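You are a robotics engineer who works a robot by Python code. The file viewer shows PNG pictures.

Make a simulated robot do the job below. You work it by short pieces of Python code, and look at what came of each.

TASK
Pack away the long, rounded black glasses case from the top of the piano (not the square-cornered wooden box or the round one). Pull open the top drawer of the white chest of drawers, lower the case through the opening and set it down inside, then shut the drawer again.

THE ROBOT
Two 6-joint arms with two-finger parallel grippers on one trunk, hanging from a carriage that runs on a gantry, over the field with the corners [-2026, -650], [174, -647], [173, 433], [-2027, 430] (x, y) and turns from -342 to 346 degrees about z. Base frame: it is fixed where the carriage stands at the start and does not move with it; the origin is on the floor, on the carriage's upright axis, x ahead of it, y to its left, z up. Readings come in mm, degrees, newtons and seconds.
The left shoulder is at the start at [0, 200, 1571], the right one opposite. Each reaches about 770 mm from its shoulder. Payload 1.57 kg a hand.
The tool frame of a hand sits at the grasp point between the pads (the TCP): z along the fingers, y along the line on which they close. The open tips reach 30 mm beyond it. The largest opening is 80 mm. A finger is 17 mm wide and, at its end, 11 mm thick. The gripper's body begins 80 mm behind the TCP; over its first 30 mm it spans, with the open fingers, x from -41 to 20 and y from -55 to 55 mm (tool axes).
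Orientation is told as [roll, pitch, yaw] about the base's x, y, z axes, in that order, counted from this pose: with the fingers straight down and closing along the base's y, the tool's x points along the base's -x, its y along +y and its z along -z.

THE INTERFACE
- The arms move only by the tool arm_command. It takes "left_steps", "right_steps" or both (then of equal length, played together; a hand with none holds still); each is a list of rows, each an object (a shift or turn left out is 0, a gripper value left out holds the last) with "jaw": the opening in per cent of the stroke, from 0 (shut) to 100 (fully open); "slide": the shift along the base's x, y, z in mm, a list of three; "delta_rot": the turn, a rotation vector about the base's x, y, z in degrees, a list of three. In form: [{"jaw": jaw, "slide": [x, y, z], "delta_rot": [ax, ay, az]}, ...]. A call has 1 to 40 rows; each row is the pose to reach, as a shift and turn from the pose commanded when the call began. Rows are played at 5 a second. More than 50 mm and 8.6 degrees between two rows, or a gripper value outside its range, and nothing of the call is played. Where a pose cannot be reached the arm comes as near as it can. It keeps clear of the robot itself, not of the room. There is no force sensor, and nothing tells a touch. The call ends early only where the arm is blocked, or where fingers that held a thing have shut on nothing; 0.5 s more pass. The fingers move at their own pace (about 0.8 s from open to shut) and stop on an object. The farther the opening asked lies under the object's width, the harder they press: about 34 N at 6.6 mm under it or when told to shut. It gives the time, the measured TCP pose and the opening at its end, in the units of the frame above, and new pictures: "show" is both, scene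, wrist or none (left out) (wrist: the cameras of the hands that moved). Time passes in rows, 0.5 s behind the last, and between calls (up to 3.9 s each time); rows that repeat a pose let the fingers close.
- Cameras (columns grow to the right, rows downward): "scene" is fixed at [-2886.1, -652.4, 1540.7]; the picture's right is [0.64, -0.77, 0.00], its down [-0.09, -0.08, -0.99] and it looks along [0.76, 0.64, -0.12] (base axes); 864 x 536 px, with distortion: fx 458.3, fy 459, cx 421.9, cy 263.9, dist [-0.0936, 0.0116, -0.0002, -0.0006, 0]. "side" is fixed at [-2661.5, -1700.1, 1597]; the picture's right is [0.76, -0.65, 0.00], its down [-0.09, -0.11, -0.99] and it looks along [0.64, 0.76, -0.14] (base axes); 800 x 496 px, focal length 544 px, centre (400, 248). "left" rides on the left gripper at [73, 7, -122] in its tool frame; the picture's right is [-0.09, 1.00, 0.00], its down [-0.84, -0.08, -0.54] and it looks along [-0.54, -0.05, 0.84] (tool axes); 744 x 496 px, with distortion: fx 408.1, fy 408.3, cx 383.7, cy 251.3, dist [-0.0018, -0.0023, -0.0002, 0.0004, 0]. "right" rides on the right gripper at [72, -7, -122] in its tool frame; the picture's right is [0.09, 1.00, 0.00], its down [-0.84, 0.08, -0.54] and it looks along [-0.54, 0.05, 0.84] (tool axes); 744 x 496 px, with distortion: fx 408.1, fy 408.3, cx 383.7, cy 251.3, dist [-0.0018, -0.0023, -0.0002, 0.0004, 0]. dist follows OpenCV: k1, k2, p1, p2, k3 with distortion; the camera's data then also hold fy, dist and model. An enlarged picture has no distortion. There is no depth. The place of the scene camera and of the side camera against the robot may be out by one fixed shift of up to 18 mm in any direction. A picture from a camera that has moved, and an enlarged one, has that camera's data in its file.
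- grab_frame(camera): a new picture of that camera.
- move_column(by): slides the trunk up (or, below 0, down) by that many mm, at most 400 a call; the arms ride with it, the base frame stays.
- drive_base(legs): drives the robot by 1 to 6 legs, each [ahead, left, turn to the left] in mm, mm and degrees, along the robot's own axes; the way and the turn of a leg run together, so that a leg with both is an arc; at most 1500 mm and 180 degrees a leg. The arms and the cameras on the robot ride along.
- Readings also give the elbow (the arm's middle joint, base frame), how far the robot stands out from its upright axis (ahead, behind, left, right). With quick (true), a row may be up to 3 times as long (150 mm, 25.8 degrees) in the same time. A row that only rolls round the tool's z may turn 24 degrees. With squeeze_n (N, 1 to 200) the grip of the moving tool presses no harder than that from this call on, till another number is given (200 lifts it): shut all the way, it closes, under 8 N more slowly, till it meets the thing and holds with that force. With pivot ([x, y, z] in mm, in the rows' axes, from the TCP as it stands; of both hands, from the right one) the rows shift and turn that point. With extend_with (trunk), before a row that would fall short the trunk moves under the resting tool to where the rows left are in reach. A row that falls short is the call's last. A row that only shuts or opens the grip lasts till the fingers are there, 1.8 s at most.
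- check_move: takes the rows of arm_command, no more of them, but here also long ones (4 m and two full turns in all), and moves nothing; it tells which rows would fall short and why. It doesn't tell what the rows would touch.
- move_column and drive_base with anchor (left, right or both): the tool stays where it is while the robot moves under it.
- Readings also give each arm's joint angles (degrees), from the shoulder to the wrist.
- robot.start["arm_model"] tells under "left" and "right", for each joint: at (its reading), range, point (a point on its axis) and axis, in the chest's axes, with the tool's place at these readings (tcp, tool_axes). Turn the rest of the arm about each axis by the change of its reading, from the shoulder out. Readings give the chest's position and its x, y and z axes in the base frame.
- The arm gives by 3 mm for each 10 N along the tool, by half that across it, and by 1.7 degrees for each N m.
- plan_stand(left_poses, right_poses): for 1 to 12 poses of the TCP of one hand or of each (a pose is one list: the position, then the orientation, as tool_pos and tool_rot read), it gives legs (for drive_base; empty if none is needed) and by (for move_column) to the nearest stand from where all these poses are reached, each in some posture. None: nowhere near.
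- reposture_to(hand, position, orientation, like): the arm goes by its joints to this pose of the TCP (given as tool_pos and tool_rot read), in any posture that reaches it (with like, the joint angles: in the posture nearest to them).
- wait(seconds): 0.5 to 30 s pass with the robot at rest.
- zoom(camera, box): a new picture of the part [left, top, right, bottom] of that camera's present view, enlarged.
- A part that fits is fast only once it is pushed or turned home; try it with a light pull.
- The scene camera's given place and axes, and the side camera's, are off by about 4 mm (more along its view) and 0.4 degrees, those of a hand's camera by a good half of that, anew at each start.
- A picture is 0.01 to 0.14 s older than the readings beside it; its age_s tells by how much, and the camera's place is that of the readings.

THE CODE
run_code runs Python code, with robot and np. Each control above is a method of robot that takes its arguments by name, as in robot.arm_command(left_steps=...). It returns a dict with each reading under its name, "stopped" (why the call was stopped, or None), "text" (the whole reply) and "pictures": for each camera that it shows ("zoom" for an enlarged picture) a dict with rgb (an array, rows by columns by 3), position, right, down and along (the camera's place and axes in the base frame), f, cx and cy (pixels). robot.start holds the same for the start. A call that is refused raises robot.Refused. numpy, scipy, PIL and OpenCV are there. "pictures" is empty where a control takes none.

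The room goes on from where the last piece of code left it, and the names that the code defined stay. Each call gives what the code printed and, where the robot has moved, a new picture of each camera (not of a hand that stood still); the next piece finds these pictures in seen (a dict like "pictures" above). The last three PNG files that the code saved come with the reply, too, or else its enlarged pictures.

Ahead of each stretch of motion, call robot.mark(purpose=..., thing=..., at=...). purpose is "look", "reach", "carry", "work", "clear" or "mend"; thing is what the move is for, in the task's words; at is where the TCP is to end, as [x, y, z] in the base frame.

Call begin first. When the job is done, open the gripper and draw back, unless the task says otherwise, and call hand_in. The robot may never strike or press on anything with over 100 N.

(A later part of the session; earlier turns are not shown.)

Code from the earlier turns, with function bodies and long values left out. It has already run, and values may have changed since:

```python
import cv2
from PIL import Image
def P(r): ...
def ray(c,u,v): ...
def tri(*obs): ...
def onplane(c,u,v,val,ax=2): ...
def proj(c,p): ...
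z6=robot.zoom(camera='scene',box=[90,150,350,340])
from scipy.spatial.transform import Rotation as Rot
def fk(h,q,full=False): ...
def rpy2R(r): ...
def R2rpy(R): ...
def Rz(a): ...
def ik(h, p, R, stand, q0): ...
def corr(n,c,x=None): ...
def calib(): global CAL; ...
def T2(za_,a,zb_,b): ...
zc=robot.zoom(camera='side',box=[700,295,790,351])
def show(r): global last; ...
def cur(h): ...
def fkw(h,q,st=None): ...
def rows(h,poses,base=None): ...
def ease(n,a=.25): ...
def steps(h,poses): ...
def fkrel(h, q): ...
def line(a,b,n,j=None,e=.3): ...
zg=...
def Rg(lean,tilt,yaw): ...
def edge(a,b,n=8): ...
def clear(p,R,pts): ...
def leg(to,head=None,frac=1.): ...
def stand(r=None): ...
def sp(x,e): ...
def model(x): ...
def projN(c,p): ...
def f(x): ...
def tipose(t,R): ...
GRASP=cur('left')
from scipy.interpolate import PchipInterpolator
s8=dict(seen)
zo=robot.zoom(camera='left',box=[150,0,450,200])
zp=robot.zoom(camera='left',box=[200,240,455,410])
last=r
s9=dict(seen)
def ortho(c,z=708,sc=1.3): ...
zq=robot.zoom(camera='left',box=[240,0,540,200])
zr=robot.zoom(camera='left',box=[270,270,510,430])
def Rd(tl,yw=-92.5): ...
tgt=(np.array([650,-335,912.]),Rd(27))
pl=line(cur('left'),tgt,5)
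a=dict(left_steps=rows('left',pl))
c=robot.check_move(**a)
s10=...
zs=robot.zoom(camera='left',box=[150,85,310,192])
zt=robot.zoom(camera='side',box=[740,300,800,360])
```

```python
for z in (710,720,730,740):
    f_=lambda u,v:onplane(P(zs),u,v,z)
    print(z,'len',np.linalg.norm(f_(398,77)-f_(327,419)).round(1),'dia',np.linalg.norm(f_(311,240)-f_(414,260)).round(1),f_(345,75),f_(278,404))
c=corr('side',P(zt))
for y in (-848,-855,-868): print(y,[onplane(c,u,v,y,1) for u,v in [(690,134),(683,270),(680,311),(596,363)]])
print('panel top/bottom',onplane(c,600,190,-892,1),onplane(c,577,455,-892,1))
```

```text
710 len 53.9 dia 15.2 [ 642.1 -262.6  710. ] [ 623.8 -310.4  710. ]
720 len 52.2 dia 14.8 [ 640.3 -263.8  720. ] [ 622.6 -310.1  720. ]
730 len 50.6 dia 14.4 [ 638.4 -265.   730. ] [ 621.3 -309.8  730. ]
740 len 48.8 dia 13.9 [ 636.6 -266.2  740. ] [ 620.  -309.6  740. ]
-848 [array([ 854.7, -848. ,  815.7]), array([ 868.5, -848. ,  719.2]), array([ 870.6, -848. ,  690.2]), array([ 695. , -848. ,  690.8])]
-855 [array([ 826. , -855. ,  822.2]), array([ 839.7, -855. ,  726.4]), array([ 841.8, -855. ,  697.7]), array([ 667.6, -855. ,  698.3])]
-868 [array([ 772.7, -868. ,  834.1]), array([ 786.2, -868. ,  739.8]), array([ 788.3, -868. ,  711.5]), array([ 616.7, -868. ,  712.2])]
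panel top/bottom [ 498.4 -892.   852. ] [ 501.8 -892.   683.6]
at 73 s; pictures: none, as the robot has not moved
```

```python
tgt=(np.array([618,-250,885.]),Rd(19))
pl=line(cur('left'),tgt,5)
a=dict(left_steps=rows('left',pl));c=robot.check_move(**a);print(c['text'],steps('left',pl))
print(ik('left',[588,-240,760],Rd(-6,-93),stand(),last['left_joint angles']))
if 'every row' in c['text']:
    robot.mark(purpose='carry',thing='black glasses case',at=[588,-240,760])
    r=robot.arm_command(**a);show(r)
    s11=robot.grab_frame(camera='left')['pictures']
    Image.fromarray(np.vstack([ortho(s10['left'],730,2.5),ortho(s11['left'],730,2.5)])[:,:1100]).save('a.png')
    zu=robot.zoom(camera='left',box=[120,0,420,250]);Image.fromarray(P(zu)['rgb']).save('b.png')
```

```text
every row is in reach (np.float64(26.8), np.float64(2.3))
(array([ -4.4,  29.5,   0. ,  65.5, 160.8,  97.4,  92.9]), 0.0)
stopped: None
  clock 74.8
  left_tool_pos [620.1, -249.1, 886.6]
  left_tool_rot [24.7, 16.5, -82.5]
  left_gripper_width 60.2
  left_joint angles [-6.1, 23.3, 0.0, 103.8, 158.3, 104.7, 91.5]
  right_tool_pos [435.0, -696.1, 819.7]
  right_tool_rot [-71.9, -89.9, 69.9]
  right_gripper_width 63.7
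  right_joint angles [19.0, -34.4, 0.0, 95.0, -34.1, 34.1, 29.1]
  chest position [173.2, -471.9, 1232.7]
  robot x, y, heading [175.6, -475.4, -1.4]
  trunk travel left (down, up) [-232.0, 404.0]
  stands out [491.0, 207.0, 282.0, 280.0]
at 75 s; pictures: scene, left, side, a.png, b.png
```

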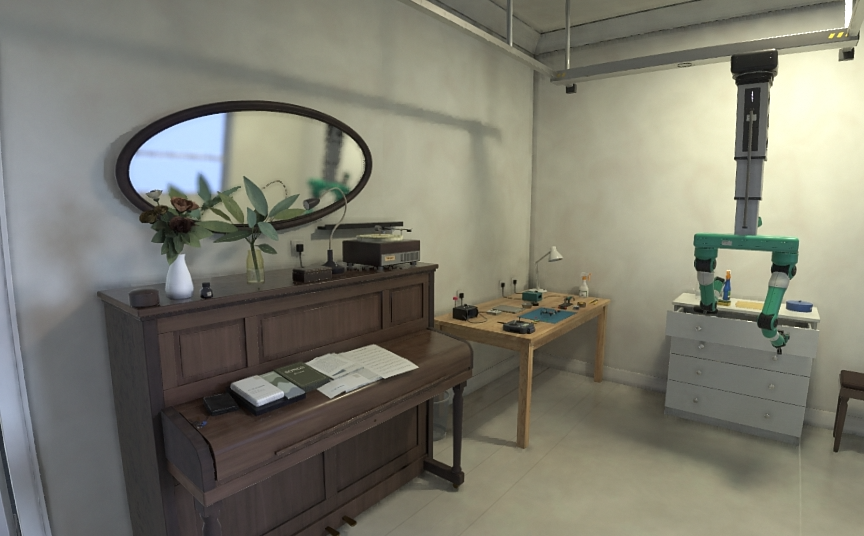

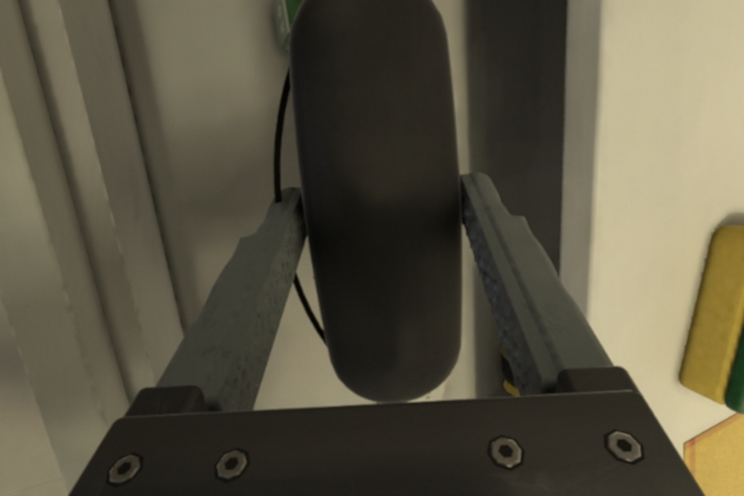

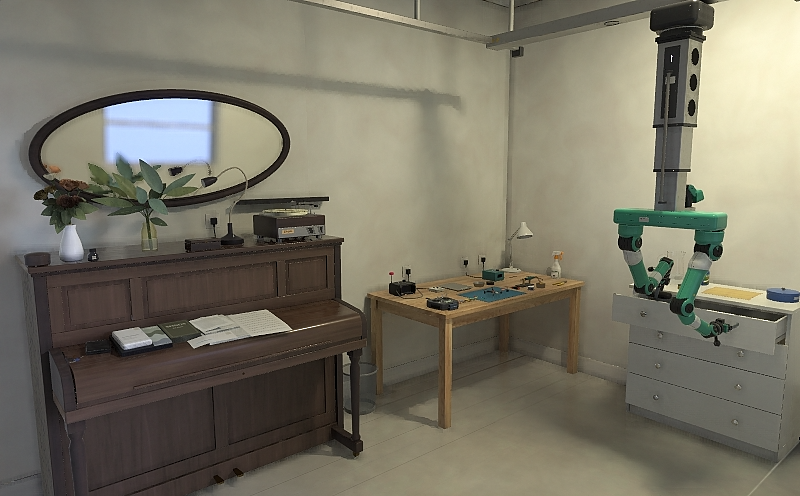

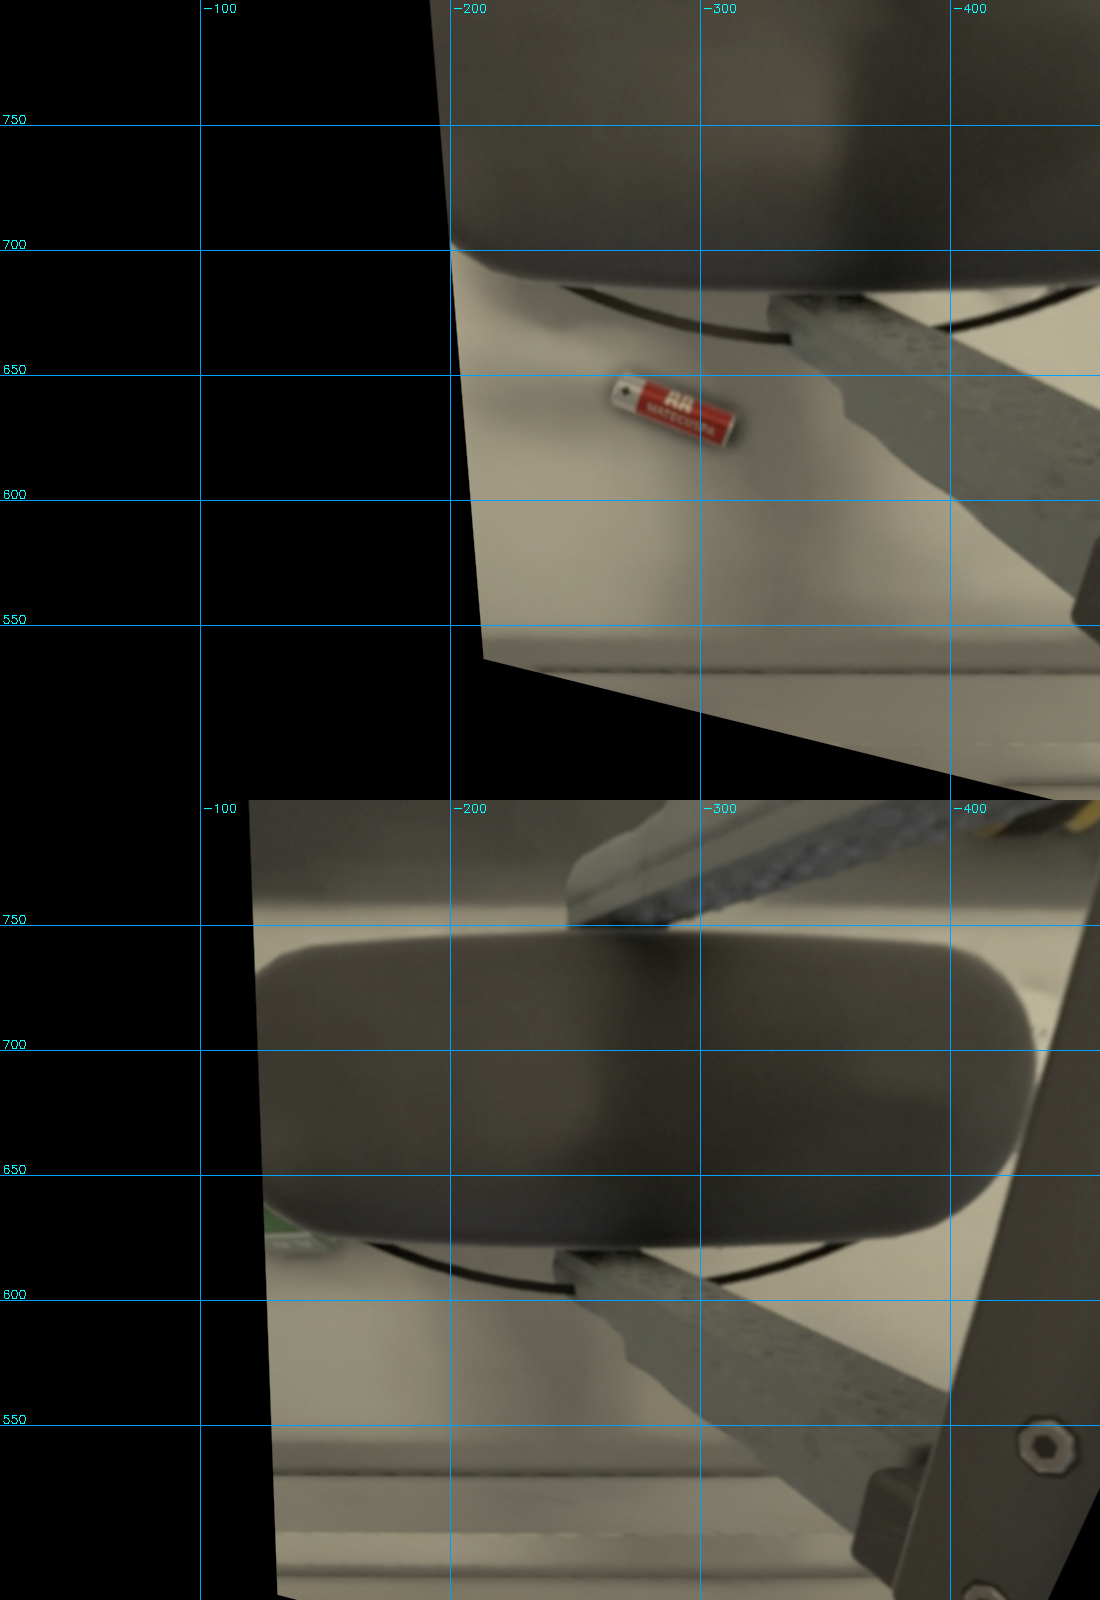

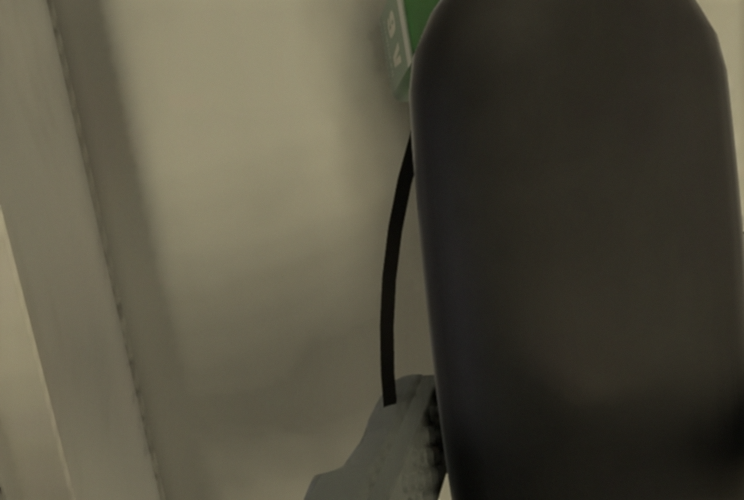

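```python
p0,_R=cur('left')
K=np.array([[0,*p0,19,-92.5],[1,617,-248,880,16.5,-92.5],[3,603,-243,848,6,-92.8],[5,592,-240,810,-3.5,-93],[6,589.5,-239,792,-5.5,-93],[7,589,-239,777,-6,-93],[8,589,-239,767,-6,-93],[9,589,-239,763,-6,-93]])
I=PchipInterpolator(K[:,0],K[:,1:]);pl=[(I(i)[:3],Rd(*I(i)[3:])) for i in range(1,10)]
for p,R in pl: print(p.round(),(p+R@[-41,-55,-80]).round(),(p+R@[0,-46,0]).round())
a=dict(left_steps=rows('left',pl));c=robot.check_move(**a);print(c['text'],steps('left',pl))
if 'every row' in c['text']:
    robot.mark(purpose='carry',thing='black glasses case',at=[589,-239,760])
    r=robot.arm_command(**a);show(r)
    s12=robot.grab_frame(camera='left')['pictures']
    zv=robot.zoom(camera='left',box=[150,0,600,300])
```

```text
[ 617. -248.  880.] [ 543. -312.  919.] [ 574. -248.  863.]
[ 611. -246.  866.] [ 540. -310.  911.] [ 566. -246.  853.]
[ 603. -243.  848.] [ 537. -307.  899.] [ 558. -243.  839.]
[ 597. -241.  829.] [ 535. -306.  886.] [ 551. -241.  825.]
[ 592. -240.  810.] [ 535. -304.  871.] [ 546. -240.  809.]
[ 590. -239.  792.] [ 534. -303.  855.] [ 544. -239.  792.]
[ 589. -239.  777.] [ 534. -303.  840.] [ 543. -239.  778.]
[ 589. -239.  767.] [ 534. -303.  830.] [ 543. -239.  768.]
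[ 589. -239.  763.] [ 534. -303.  826.] [ 543. -239.  764.]
every row is in reach (np.float64(19.9), np.float64(5.7))
stopped: None
  clock 77.3
  left_tool_pos [586.6, -239.0, 764.5]
  left_tool_rot [-0.7, 19.3, -90.8]
  left_gripper_width 60.2
  left_joint angles [-4.3, 28.8, 0.0, 67.4, 160.5, 98.3, 92.5]
  right_tool_pos [435.1, -696.1, 819.7]
  right_tool_rot [-73.8, -89.9, 71.7]
  right_gripper_width 63.7
  right_joint angles [19.0, -34.4, 0.0, 95.0, -34.1, 34.1, 29.1]
  chest position [173.3, -471.8, 1232.7]
  robot x, y, heading [175.7, -475.4, -1.4]
  trunk travel left (down, up) [-232.0, 404.0]
  stands out [454.0, 207.0, 290.0, 280.0]
at 77 s; pictures: scene, left, side, 092_zoom.png
```

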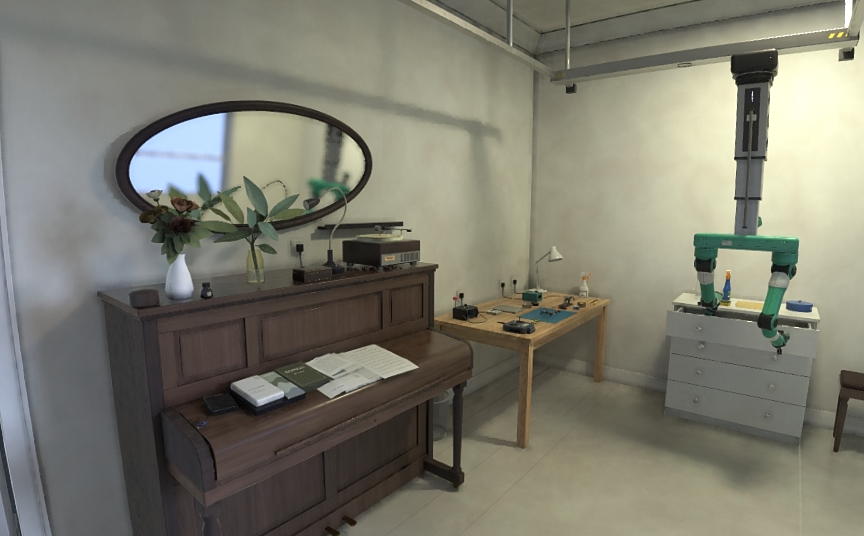

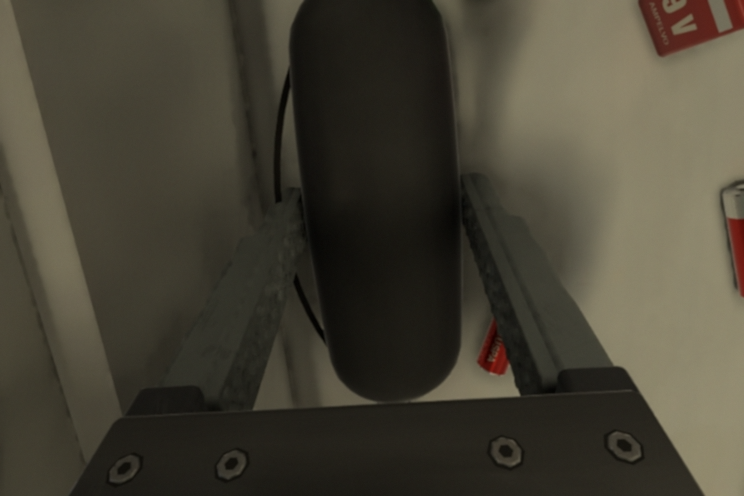

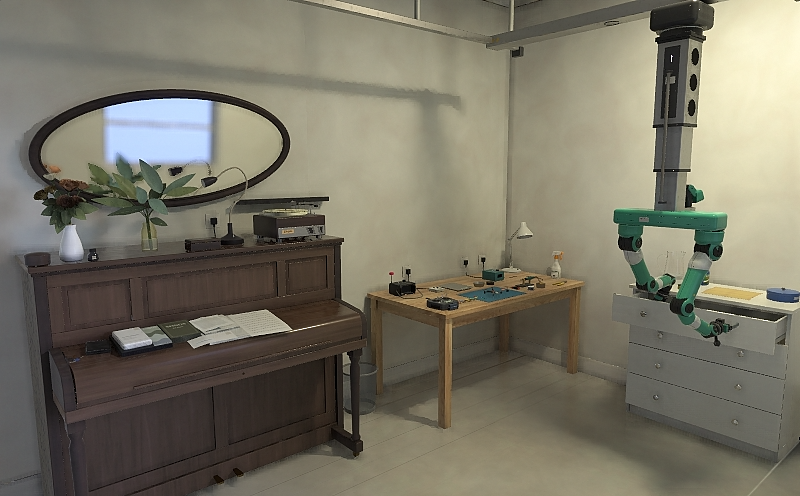

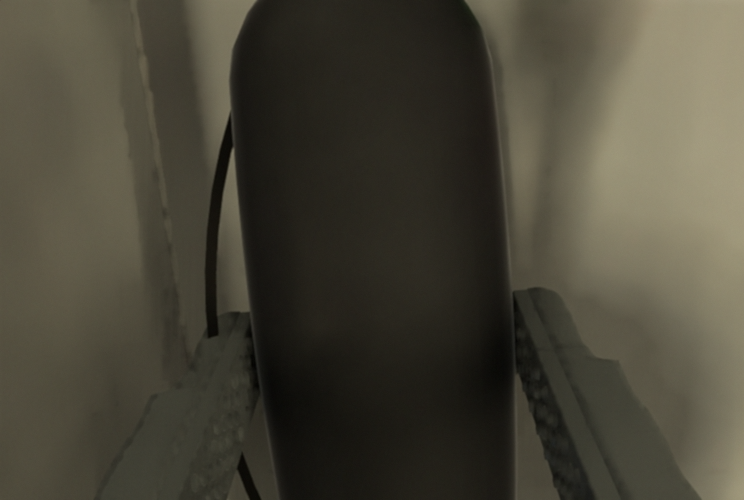

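```python
zw=robot.zoom(camera='left',box=[430,300,580,400]);zx=robot.zoom(camera='left',box=[594,165,744,265]);zy=robot.zoom(camera='left',box=[594,0,744,100])
print(tri((P(zs),278,404),(s12['left'],478,362)),tri((P(zq),541,365),(s12['left'],723,189)))
for z in (715,720,725,730): print(z,onplane(P(zv),134,0,z),onplane(s12['left'],292,403,z),onplane(P(zu),52,0,z),onplane(P(zu),160,497,z))
```

```text
(array([ 621.9, -310. ,  724.1]), [0.1, 0.1]) (array([ 736.8, -238.3,  710.5]), [2.2, 2.2])
715 [ 528.9 -142.1  715. ] [ 526.4 -331.8  715. ] [ 528.9 -124.3  715. ] [ 527.4 -272.5  715. ]
720 [ 530.6 -144.   720. ] [ 528.2 -328.5  720. ] [ 529.5 -125.9  720. ] [ 528.1 -271.6  720. ]
725 [ 532.4 -145.8  725. ] [ 530.  -325.3  725. ] [ 530.2 -127.4  725. ] [ 528.7 -270.7  725. ]
730 [ 534.2 -147.7  730. ] [ 531.8 -322.   730. ] [ 530.9 -129.   730. ] [ 529.4 -269.8  730. ]
at 77 s; pictures: 094_zoom.png, 095_zoom.png, 096_zoom.png
```

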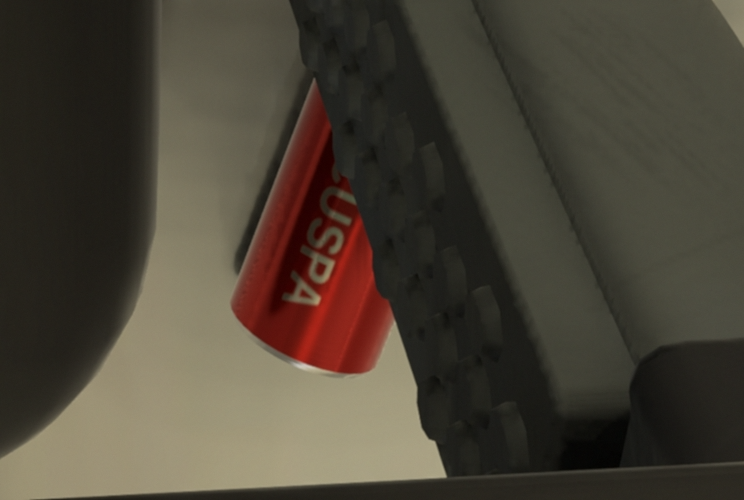

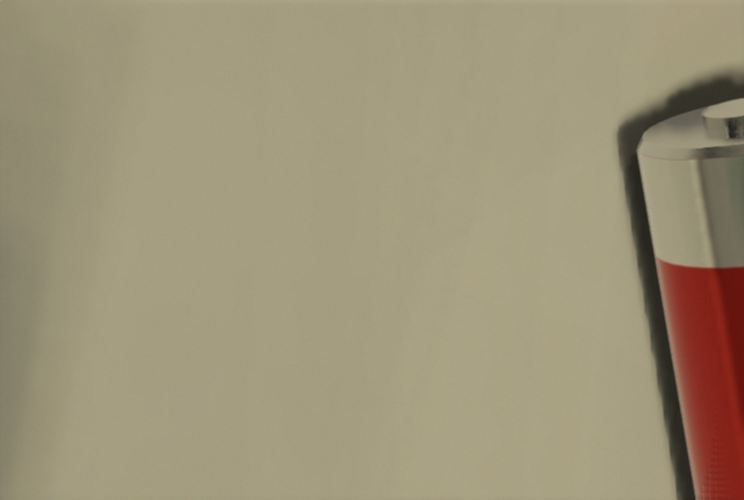

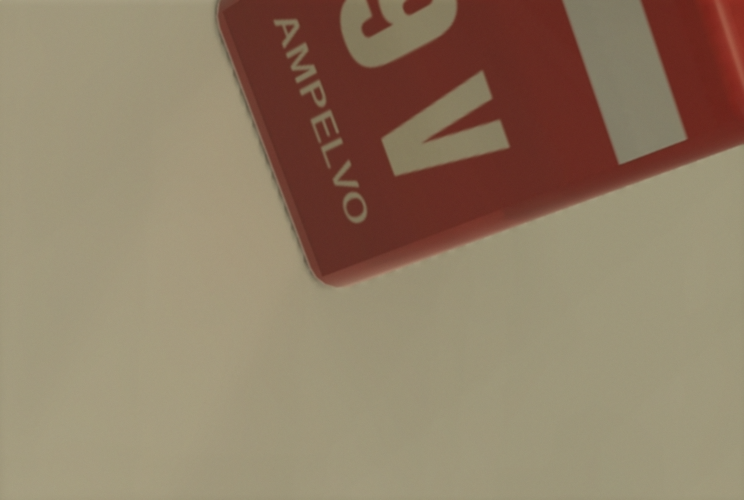

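```python
print('A apex',tri((P(zs),328,364),(P(zw),320,301)))
print('A foot',tri((P(zs),307,366),(P(zw),282,300)))
print('S',tri((P(zs),325,325),(P(zw),321,242)))
print('red edge',tri((P(zq),544.5,410),(P(zx),700,266)),'nub',tri((P(zq),554,364),(P(zx),730,112)))
```

```text
A apex (array([ 628.2, -304.9,  732.7]), [0.4, 0.4])
A foot (array([ 625.2, -304.9,  732.1]), [0.7, 0.7])
S (array([ 628.7, -299.4,  732.1]), [0.6, 0.6])
red edge (array([ 733.8, -251. ,  722. ]), [0.6, 0.6]) nub (array([ 739.2, -237.7,  717. ]), [1.6, 1.6])
at 77 s; pictures: none, as the robot has not moved
```

```python
robot.mark(purpose='carry',thing='black glasses case',at=[588,-239,754])
r=robot.arm_command(left_steps=[{'slide':[1,0,-6]},{'slide':[1.5,0,-10.5]}]);show(r)
zz=robot.zoom(camera='left',box=[150,0,600,300]);zw2=robot.zoom(camera='left',box=[430,300,580,420])
```

```text
stopped: None
  clock 78.0
  left_tool_pos [590.7, -239.8, 756.1]
  left_tool_rot [-0.7, 19.4, -90.7]
  left_gripper_width 60.2
  left_joint angles [-4.3, 29.6, 0.0, 64.1, 160.7, 95.8, 93.4]
  right_tool_pos [435.2, -695.7, 819.6]
  right_tool_rot [-72.6, -89.8, 70.6]
  right_gripper_width 63.7
  right_joint angles [19.1, -34.4, 0.0, 95.0, -34.0, 34.2, 29.0]
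  chest position [173.4, -471.5, 1232.9]
  robot x, y, heading [175.6, -475.4, -1.3]
  trunk travel left (down, up) [-232.0, 404.0]
  stands out [458.0, 206.0, 290.0, 280.0]
at 78 s; pictures: scene, left, side, 098_zoom.png, 099_zoom.png
```

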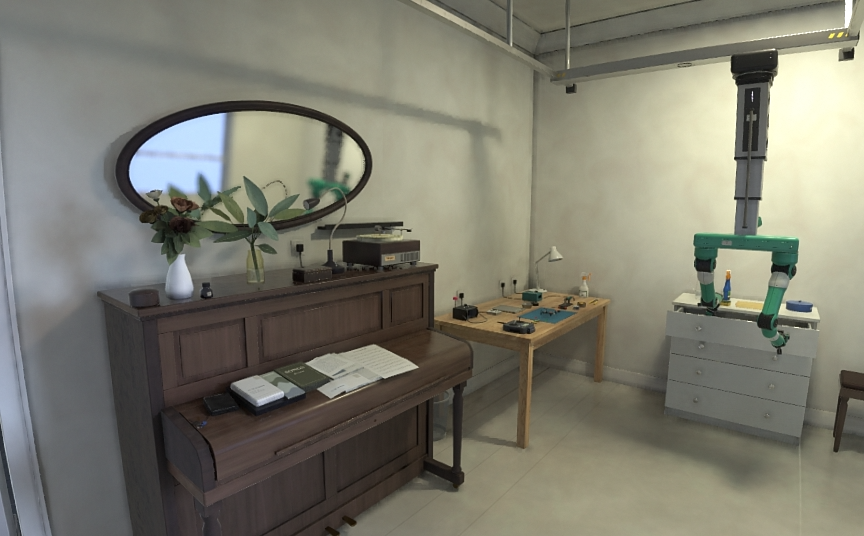

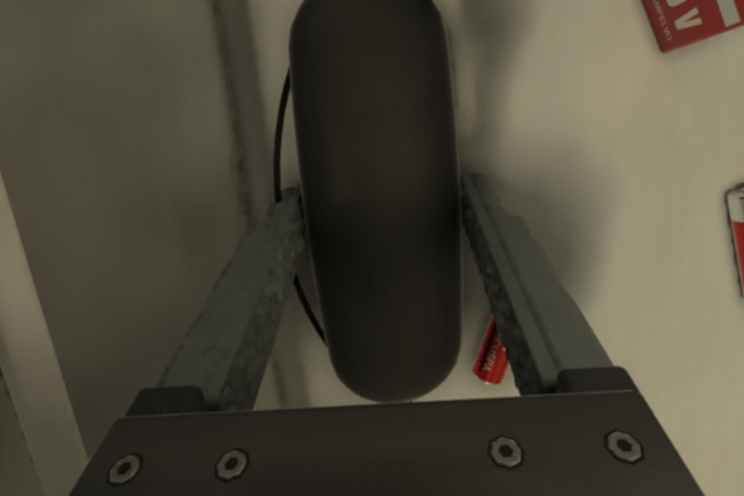

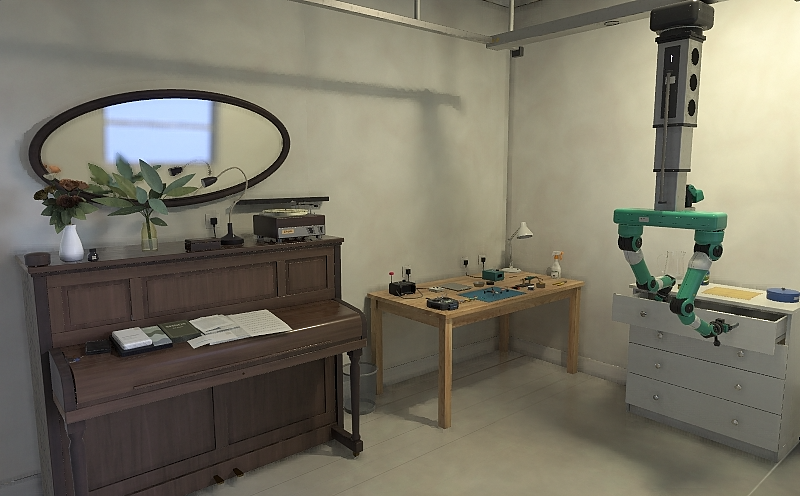

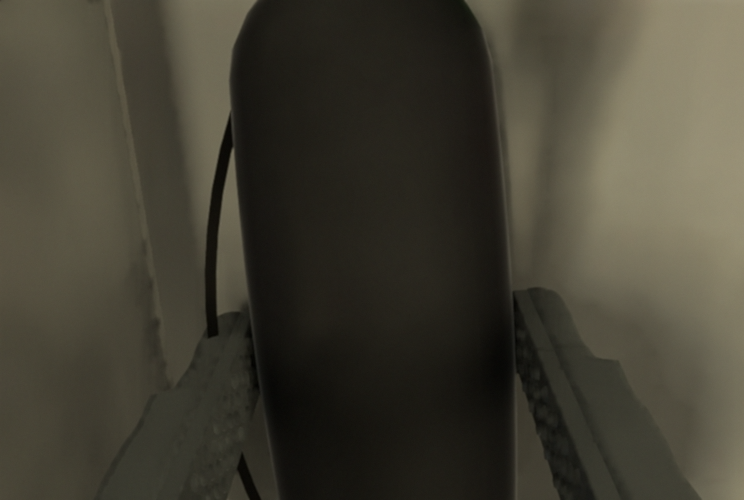

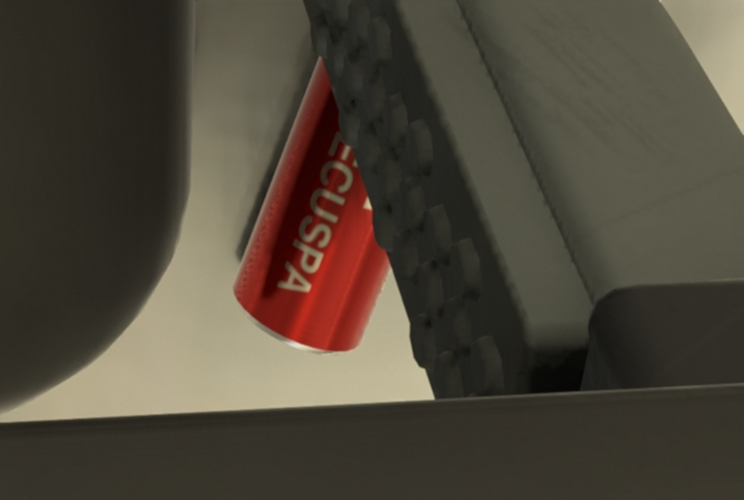

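```python
s13=dict(seen)
r=robot.arm_command(left_steps=[{'slide':[0,0,-3]}]);show(r)
zw3=robot.zoom(camera='left',box=[430,300,580,420])
```

```text
stopped: None
  clock 78.6
  left_tool_pos [591.4, -239.9, 756.8]
  left_tool_rot [-0.4, 19.3, -90.8]
  left_gripper_width 60.3
  left_joint angles [-4.3, 29.6, 0.0, 64.1, 160.7, 95.5, 93.4]
  right_tool_pos [435.1, -695.9, 819.5]
  right_tool_rot [-75.2, -89.8, 73.2]
  right_gripper_width 63.7
  right_joint angles [19.1, -34.3, 0.0, 94.9, -34.0, 34.2, 29.0]
  chest position [173.3, -471.6, 1232.9]
  robot x, y, heading [175.6, -475.4, -1.4]
  trunk travel left (down, up) [-232.0, 404.0]
  stands out [458.0, 206.0, 290.0, 280.0]
at 79 s; pictures: scene, side, 102_zoom.png
```

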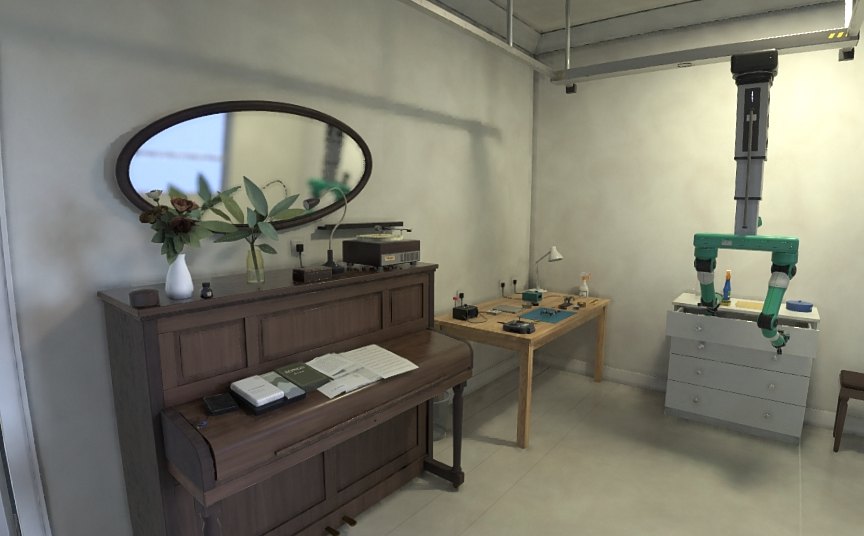

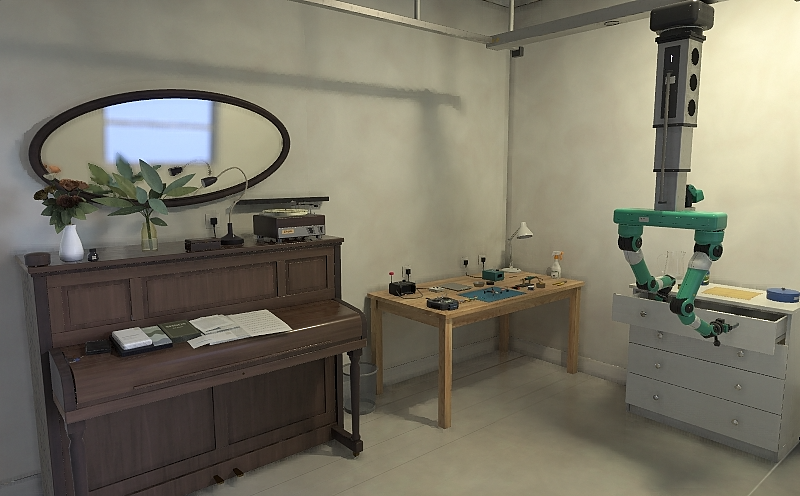

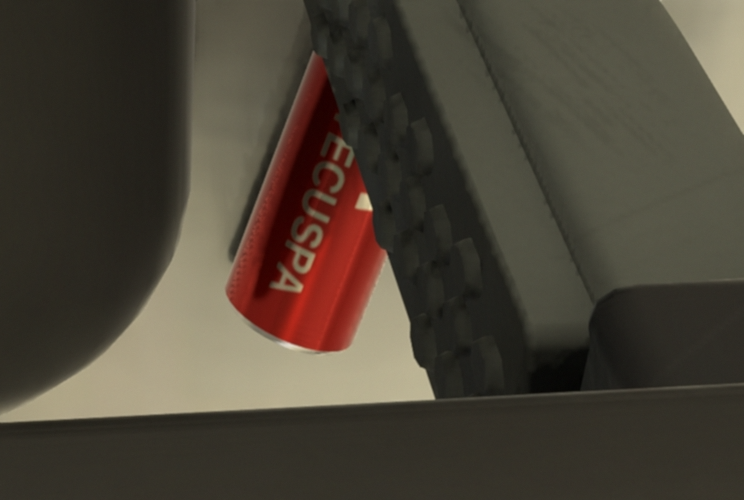

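```python
base=(np.array([590.5,-239.6,751.5]),Rd(-5.8,-93))
K=np.array([[0,591.5,-239.6,757,-5.8,-93],[1,591.5,-240,768,-5.8,-93],[2,592,-241,795,-5,-93],[3,594,-243,828,0,-93],[4,595,-246,862,7,-93],[5,594,-249,894,15,-93],[6,591,-251,916,22,-93],[7,589,-252,924,25,-93]])
pl=[(np.array([591.5,-239.6,756.]),base[1],89),(np.array([591.5,-239.6,756.5]),base[1],89)]+[(k[1:4],Rd(*k[4:]),89) for k in K]
print(ik('left',*pl[-1][:2],stand(),last['left_joint angles']))
rw=rows('left',pl,base)
rw=[{'slide':[1,0,4.5]},{'slide':[1,0,4.5],'jaw':89}]+rw[3:]
c=robot.check_move(left_steps=rw);print(c['text'])
if 'every row' in c['text']:
    robot.mark(purpose='clear',thing='black glasses case',at=[589,-252,924])
    r=robot.arm_command(left_steps=rw);show(r)
```

```text
(array([ -7.7,  18.3,   0. , 120.2, 156.5, 109.8,  89.9]), 0.0)
every row is in reach
stopped: None
  clock 81.2
  left_tool_pos [586.4, -253.2, 922.2]
  left_tool_rot [31.0, 15.4, -81.3]
  left_gripper_width 71.4
  left_joint angles [-7.7, 17.7, 0.0, 120.9, 156.5, 110.0, 89.7]
  right_tool_pos [435.3, -696.1, 819.7]
  right_tool_rot [-76.8, -89.8, 74.9]
  right_gripper_width 63.7
  right_joint angles [19.0, -34.4, 0.0, 95.0, -34.1, 34.1, 29.1]
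  chest position [173.4, -471.8, 1232.7]
  robot x, y, heading [175.7, -475.4, -1.4]
  trunk travel left (down, up) [-232.0, 404.0]
  stands out [463.0, 207.0, 279.0, 280.0]
at 81 s; pictures: scene, left, side
```

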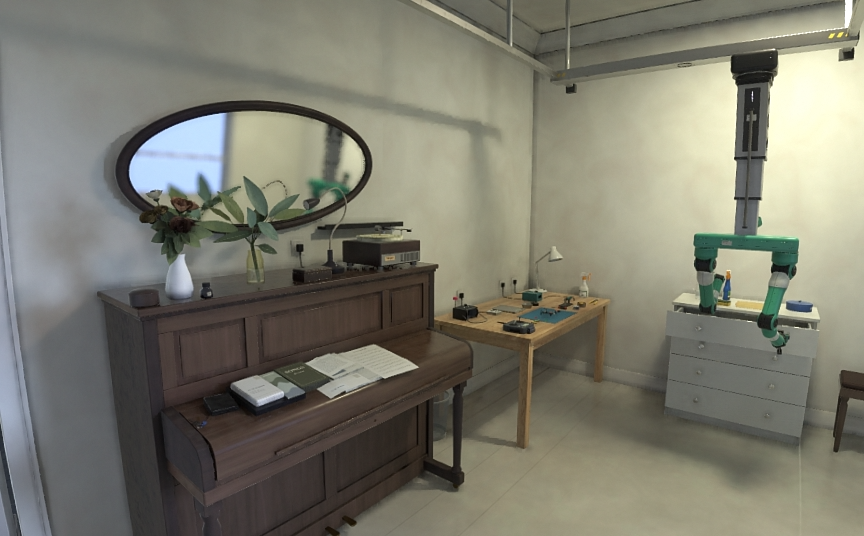

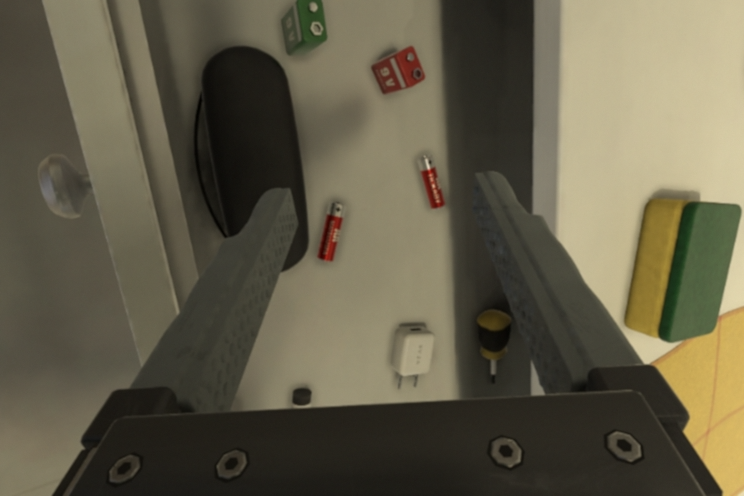

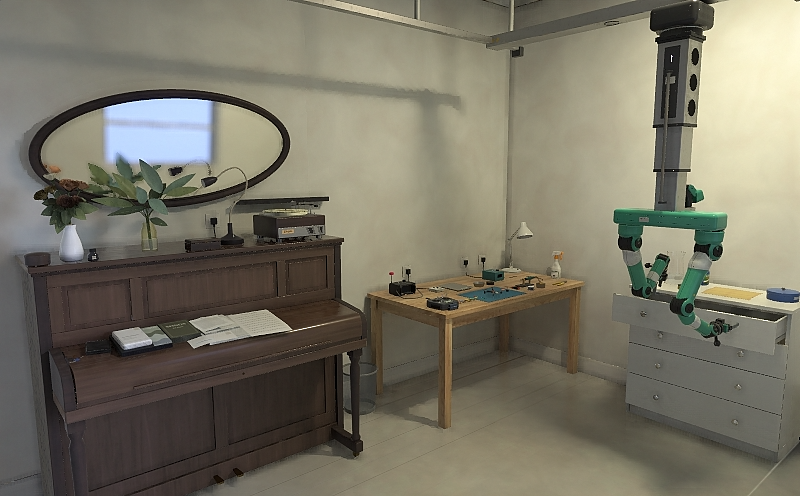

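```python
s14=dict(seen)
print('knob',onplane(s9['right'],429,55,473,0),'panel',onplane(s14['left'],45,0,856),onplane(s14['left'],137,345,856))
RP=rpy2R([0,-79,0]);kp=np.array([460,-684,769.])
for x in (460,560,640,704): print(ik('right',[x,-684,769],RP,stand(),last['right_joint angles']))
pl=[(np.array([436,-691,810.]),rpy2R([0,-88,-1.5])),(np.array([440,-686,790.]),rpy2R([0,-84,-.8])),(np.array([449,-684,774.]),rpy2R([0,-80.5,0])),(np.array([457,-684,769.5]),RP),(kp,RP),(kp,RP,0)]
rw=rows('right',pl);c=robot.check_move(right_steps=rw+rows('right',[(kp+[d,0,0],RP) for d in (40,80,120,160,200,245)]));print(c['text'])
if 'every row' in c['text']:
    robot.mark(purpose='reach',thing='knob of the top drawer',at=kp.tolist())
    r=robot.arm_command(right_steps=rw);show(r)
```

```text
knob [ 473.  -687.7  766.6] panel [ 497.9 -161.5  856. ] [ 497.1 -291.9  856. ]
(array([  8.8, -29.4,   0. ,  91.2, -30.9,  19.7,  27.5]), 0.0)
(array([  2.9, -12.9,   0. ,  81.2, -21.4,  11.5,  20.2]), 0.0)
(array([  1.5,   2.3,   0. ,  65.6, -14.4,  11.5,  13.6]), 0.0)
(array([ 0.9, 17.9,  0. , 43.2, -7.3, 18. ,  6.5]), 0.0)
every row is in reach
stopped: None
  clock 83.5
  left_tool_pos [586.3, -253.2, 922.1]
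  left_tool_rot [30.9, 15.5, -81.3]
  left_gripper_width 71.4
  left_joint angles [-7.7, 17.7, 0.0, 120.8, 156.5, 110.0, 89.7]
  right_tool_pos [459.7, -684.1, 770.5]
  right_tool_rot [-0.3, -79.1, 0.1]
  right_gripper_width 34.1
  right_joint angles [7.2, -29.6, 0.0, 91.4, -26.1, 18.8, 23.2]
  chest position [173.4, -471.8, 1232.7]
  robot x, y, heading [175.7, -475.4, -1.4]
  trunk travel left (down, up) [-232.0, 404.0]
  stands out [463.0, 185.0, 279.0, 270.0]
at 84 s; pictures: scene, right, side
```

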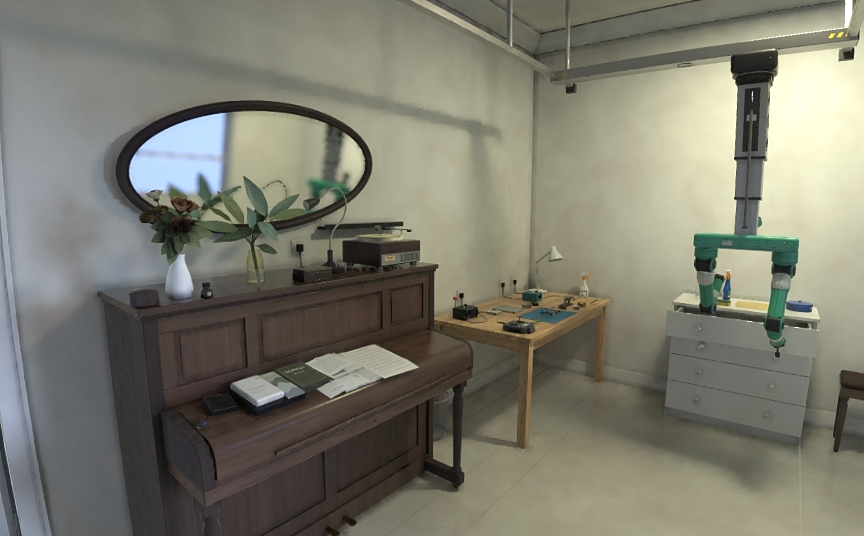

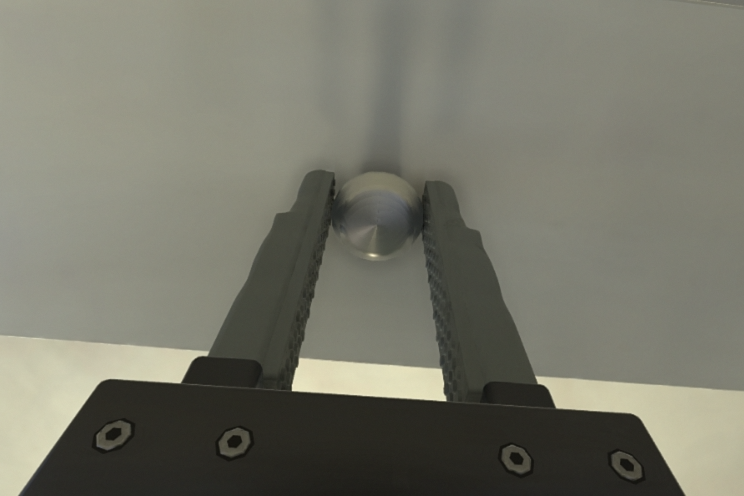

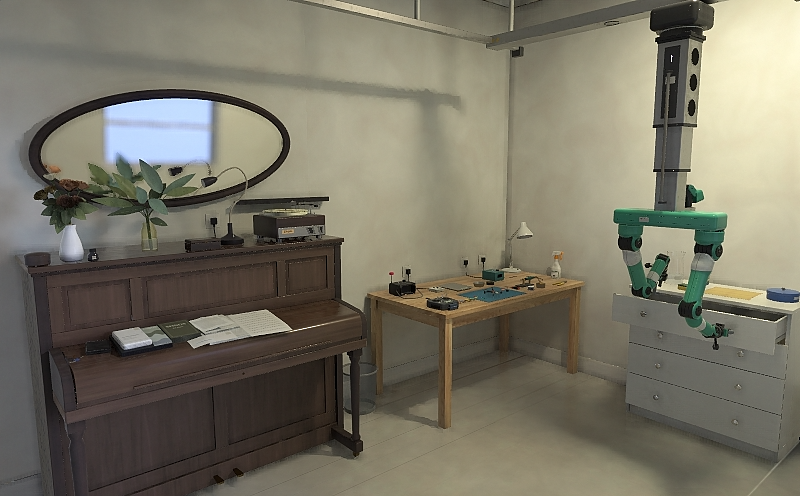

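```python
p,R=cur('left');print('left lowest tip',min((p+R@[x,y,30])[2] for x in(-8.5,8.5) for y in(-47,47)))
rw=[{'slide':[239*s,0.8*s,0]} for s in ease(15,.3)[:-1]]+[{'slide':[241.5,.8,0]},{'slide':[244.5,.8,0]}]
robot.mark(purpose='work',thing='top drawer of the white chest of drawers',at=[701,-683,770])
r=robot.arm_command(right_steps=rw);last=r;print(r['text'])
e1=robot.zoom(camera='side',box=[620,250,800,362]);e2=robot.zoom(camera='side',box=[740,300,800,360])
```

```text
left lowest tip 871.7641420790676
clock: 87.1
left_tool_pos: [583.1, -253.7, 921.4]
left_tool_rot: [30.8, 15.4, -81.3]
left_gripper_width: 71.4
left_joint angles: [-7.7, 17.7, 0.0, 120.8, 156.5, 109.9, 89.8]
left_elbow: [297.6, -293.8, 954.9]
right_tool_pos: [699.0, -683.0, 769.6]
right_tool_rot: [-0.2, -79.2, 0.0]
right_gripper_width: 34.1
right_joint angles: [0.5, 17.1, 0.0, 44.5, -5.3, 17.8, 4.7]
right_elbow: [289.0, -676.3, 952.1]
right joints allow a turn about the tool's z of: [170.0, -180.0]
trunk travel left (down, up): [-232.0, 404.0]
robot x, y, heading: [175.4, -475.4, -1.4]
stands out: [562.0, 94.0, 278.0, 264.0]
chest position: [171.2, -474.5, 1233.5]
chest axes: [[0.9997, -0.0239, -0.0015], [0.0239, 0.9997, -0.0005], [0.0015, 0.0004, 1.0]]
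at 87 s; pictures: scene, right, side, 111_zoom.png, 112_zoom.png
```

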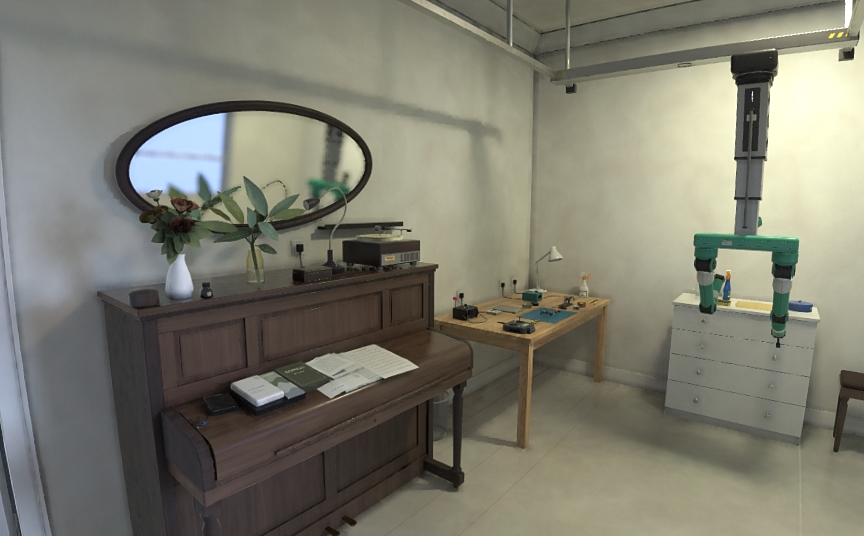

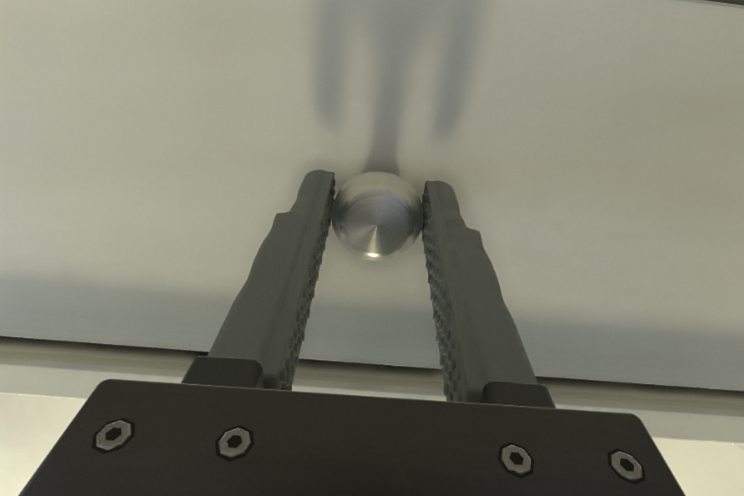

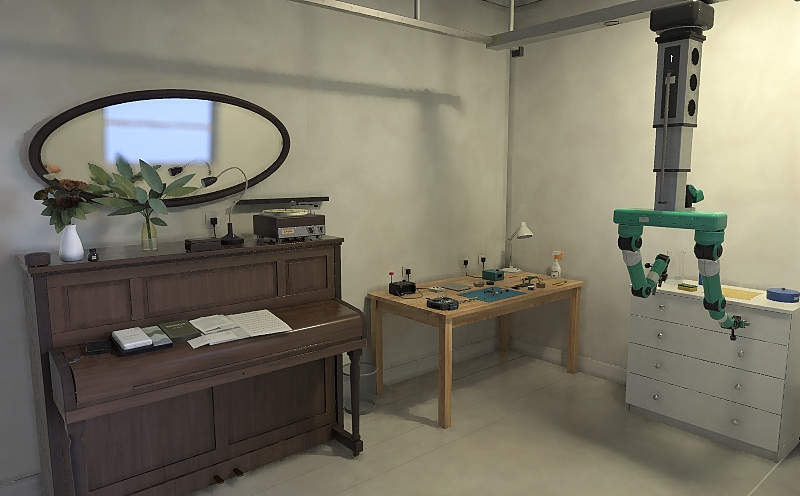

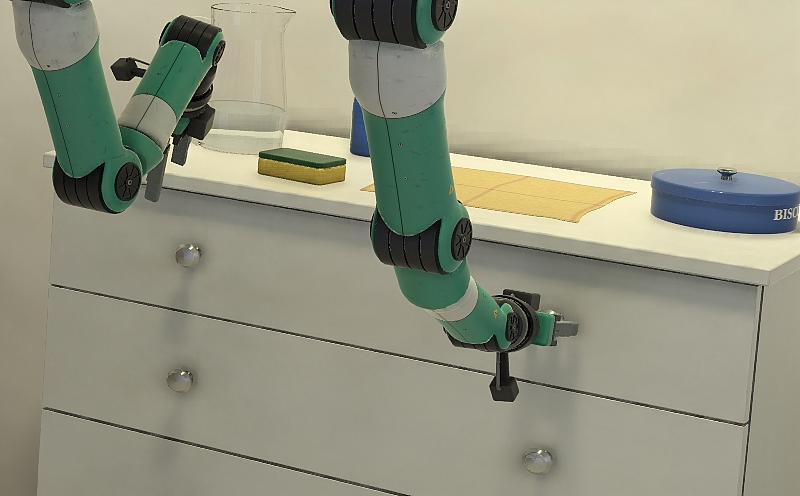

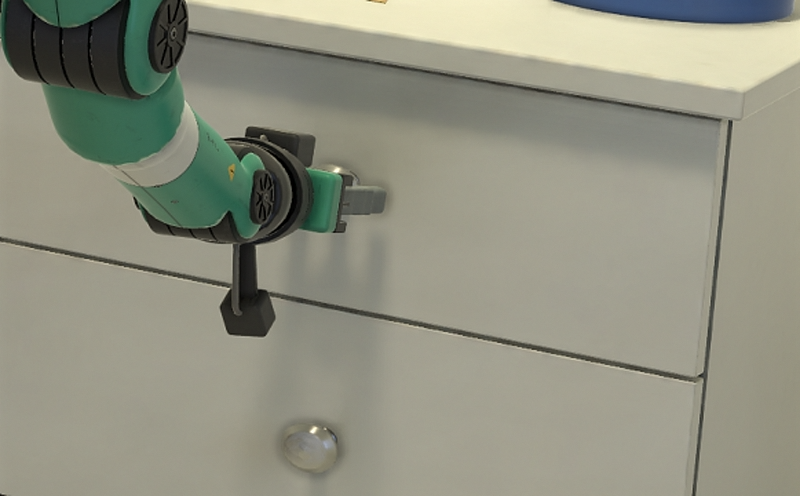

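```python
robot.mark(purpose='clear',thing='top drawer of the white chest of drawers',at=[550,-683,770])
r=robot.arm_command(right_steps=[{'slide':[-3,0,0],'jaw':100},{'slide':[-3,0,0],'jaw':100}],left_steps=[{'jaw':100},{'jaw':100}]);show(r)
if r['right_gripper_width']>55:
    st=stand();r=robot.drive_base(legs=[leg([st[0]-150,st[1]])]);show(r)
e1=robot.zoom(camera='side',box=[620,250,800,362]);e2=robot.zoom(camera='side',box=[700,295,790,351]);e3=robot.zoom(camera='scene',box=[90,150,350,340])
def shift(a,b,box):
    l,t,r_,b_=box;g=lambda x:cv2.cvtColor(np.ascontiguousarray(x['rgb']),cv2.COLOR_RGB2GRAY)
    m=cv2.matchTemplate(g(b)[t-15:b_+15,l-15:r_+15],g(a)[t:b_,l:r_],cv2.TM_CCOEFF_NORMED);return np.array(cv2.minMaxLoc(m)[3])-15
print('knob shift px',shift(P(zc),P(e2),(350,210,425,285)),'ink',shift(P(z6),P(e3),(408,396,428,414)),'bottle',shift(P(z6),P(e3),(520,280,575,380)))
```

```text
stopped: None
  clock 88.4
  left_tool_pos [586.8, -252.6, 923.8]
  left_tool_rot [30.8, 15.5, -81.3]
  left_gripper_width 80.1
  left_joint angles [-7.7, 17.9, 0.0, 120.7, 156.5, 110.1, 89.7]
  right_tool_pos [704.0, -683.4, 767.9]
  right_tool_rot [-0.5, -79.1, 0.3]
  right_gripper_width 79.2
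  right_joint angles [0.6, 17.6, 0.0, 43.5, -5.7, 18.1, 5.0]
  chest position [173.5, -473.3, 1232.9]
  robot x, y, heading [175.6, -475.4, -1.4]
  trunk travel left (down, up) [-232.0, 404.0]
  stands out [566.0, 94.0, 279.0, 263.0]
stopped: None
  clock 90.2
  left_tool_pos [436.1, -253.0, 921.8]
  left_tool_rot [30.8, 15.4, -81.3]
  left_gripper_width 80.1
  left_joint angles [-7.7, 17.9, 0.0, 120.7, 156.5, 110.1, 89.7]
  right_tool_pos [551.4, -683.8, 769.1]
  right_tool_rot [-0.5, -79.1, 0.3]
  right_gripper_width 79.2
  right_joint angles [0.6, 17.6, 0.0, 43.5, -5.7, 18.1, 5.0]
  chest position [23.2, -473.0, 1233.1]
  robot x, y, heading [23.6, -471.2, -1.5]
  trunk travel left (down, up) [-232.0, 404.0]
  stands out [566.0, 94.0, 279.0, 263.0]
knob shift px [0 0] ink [0 0] bottle [0 0]
at 90 s; pictures: scene, right, left, side, 116_zoom.png, 117_zoom.png, 118_zoom.png
```

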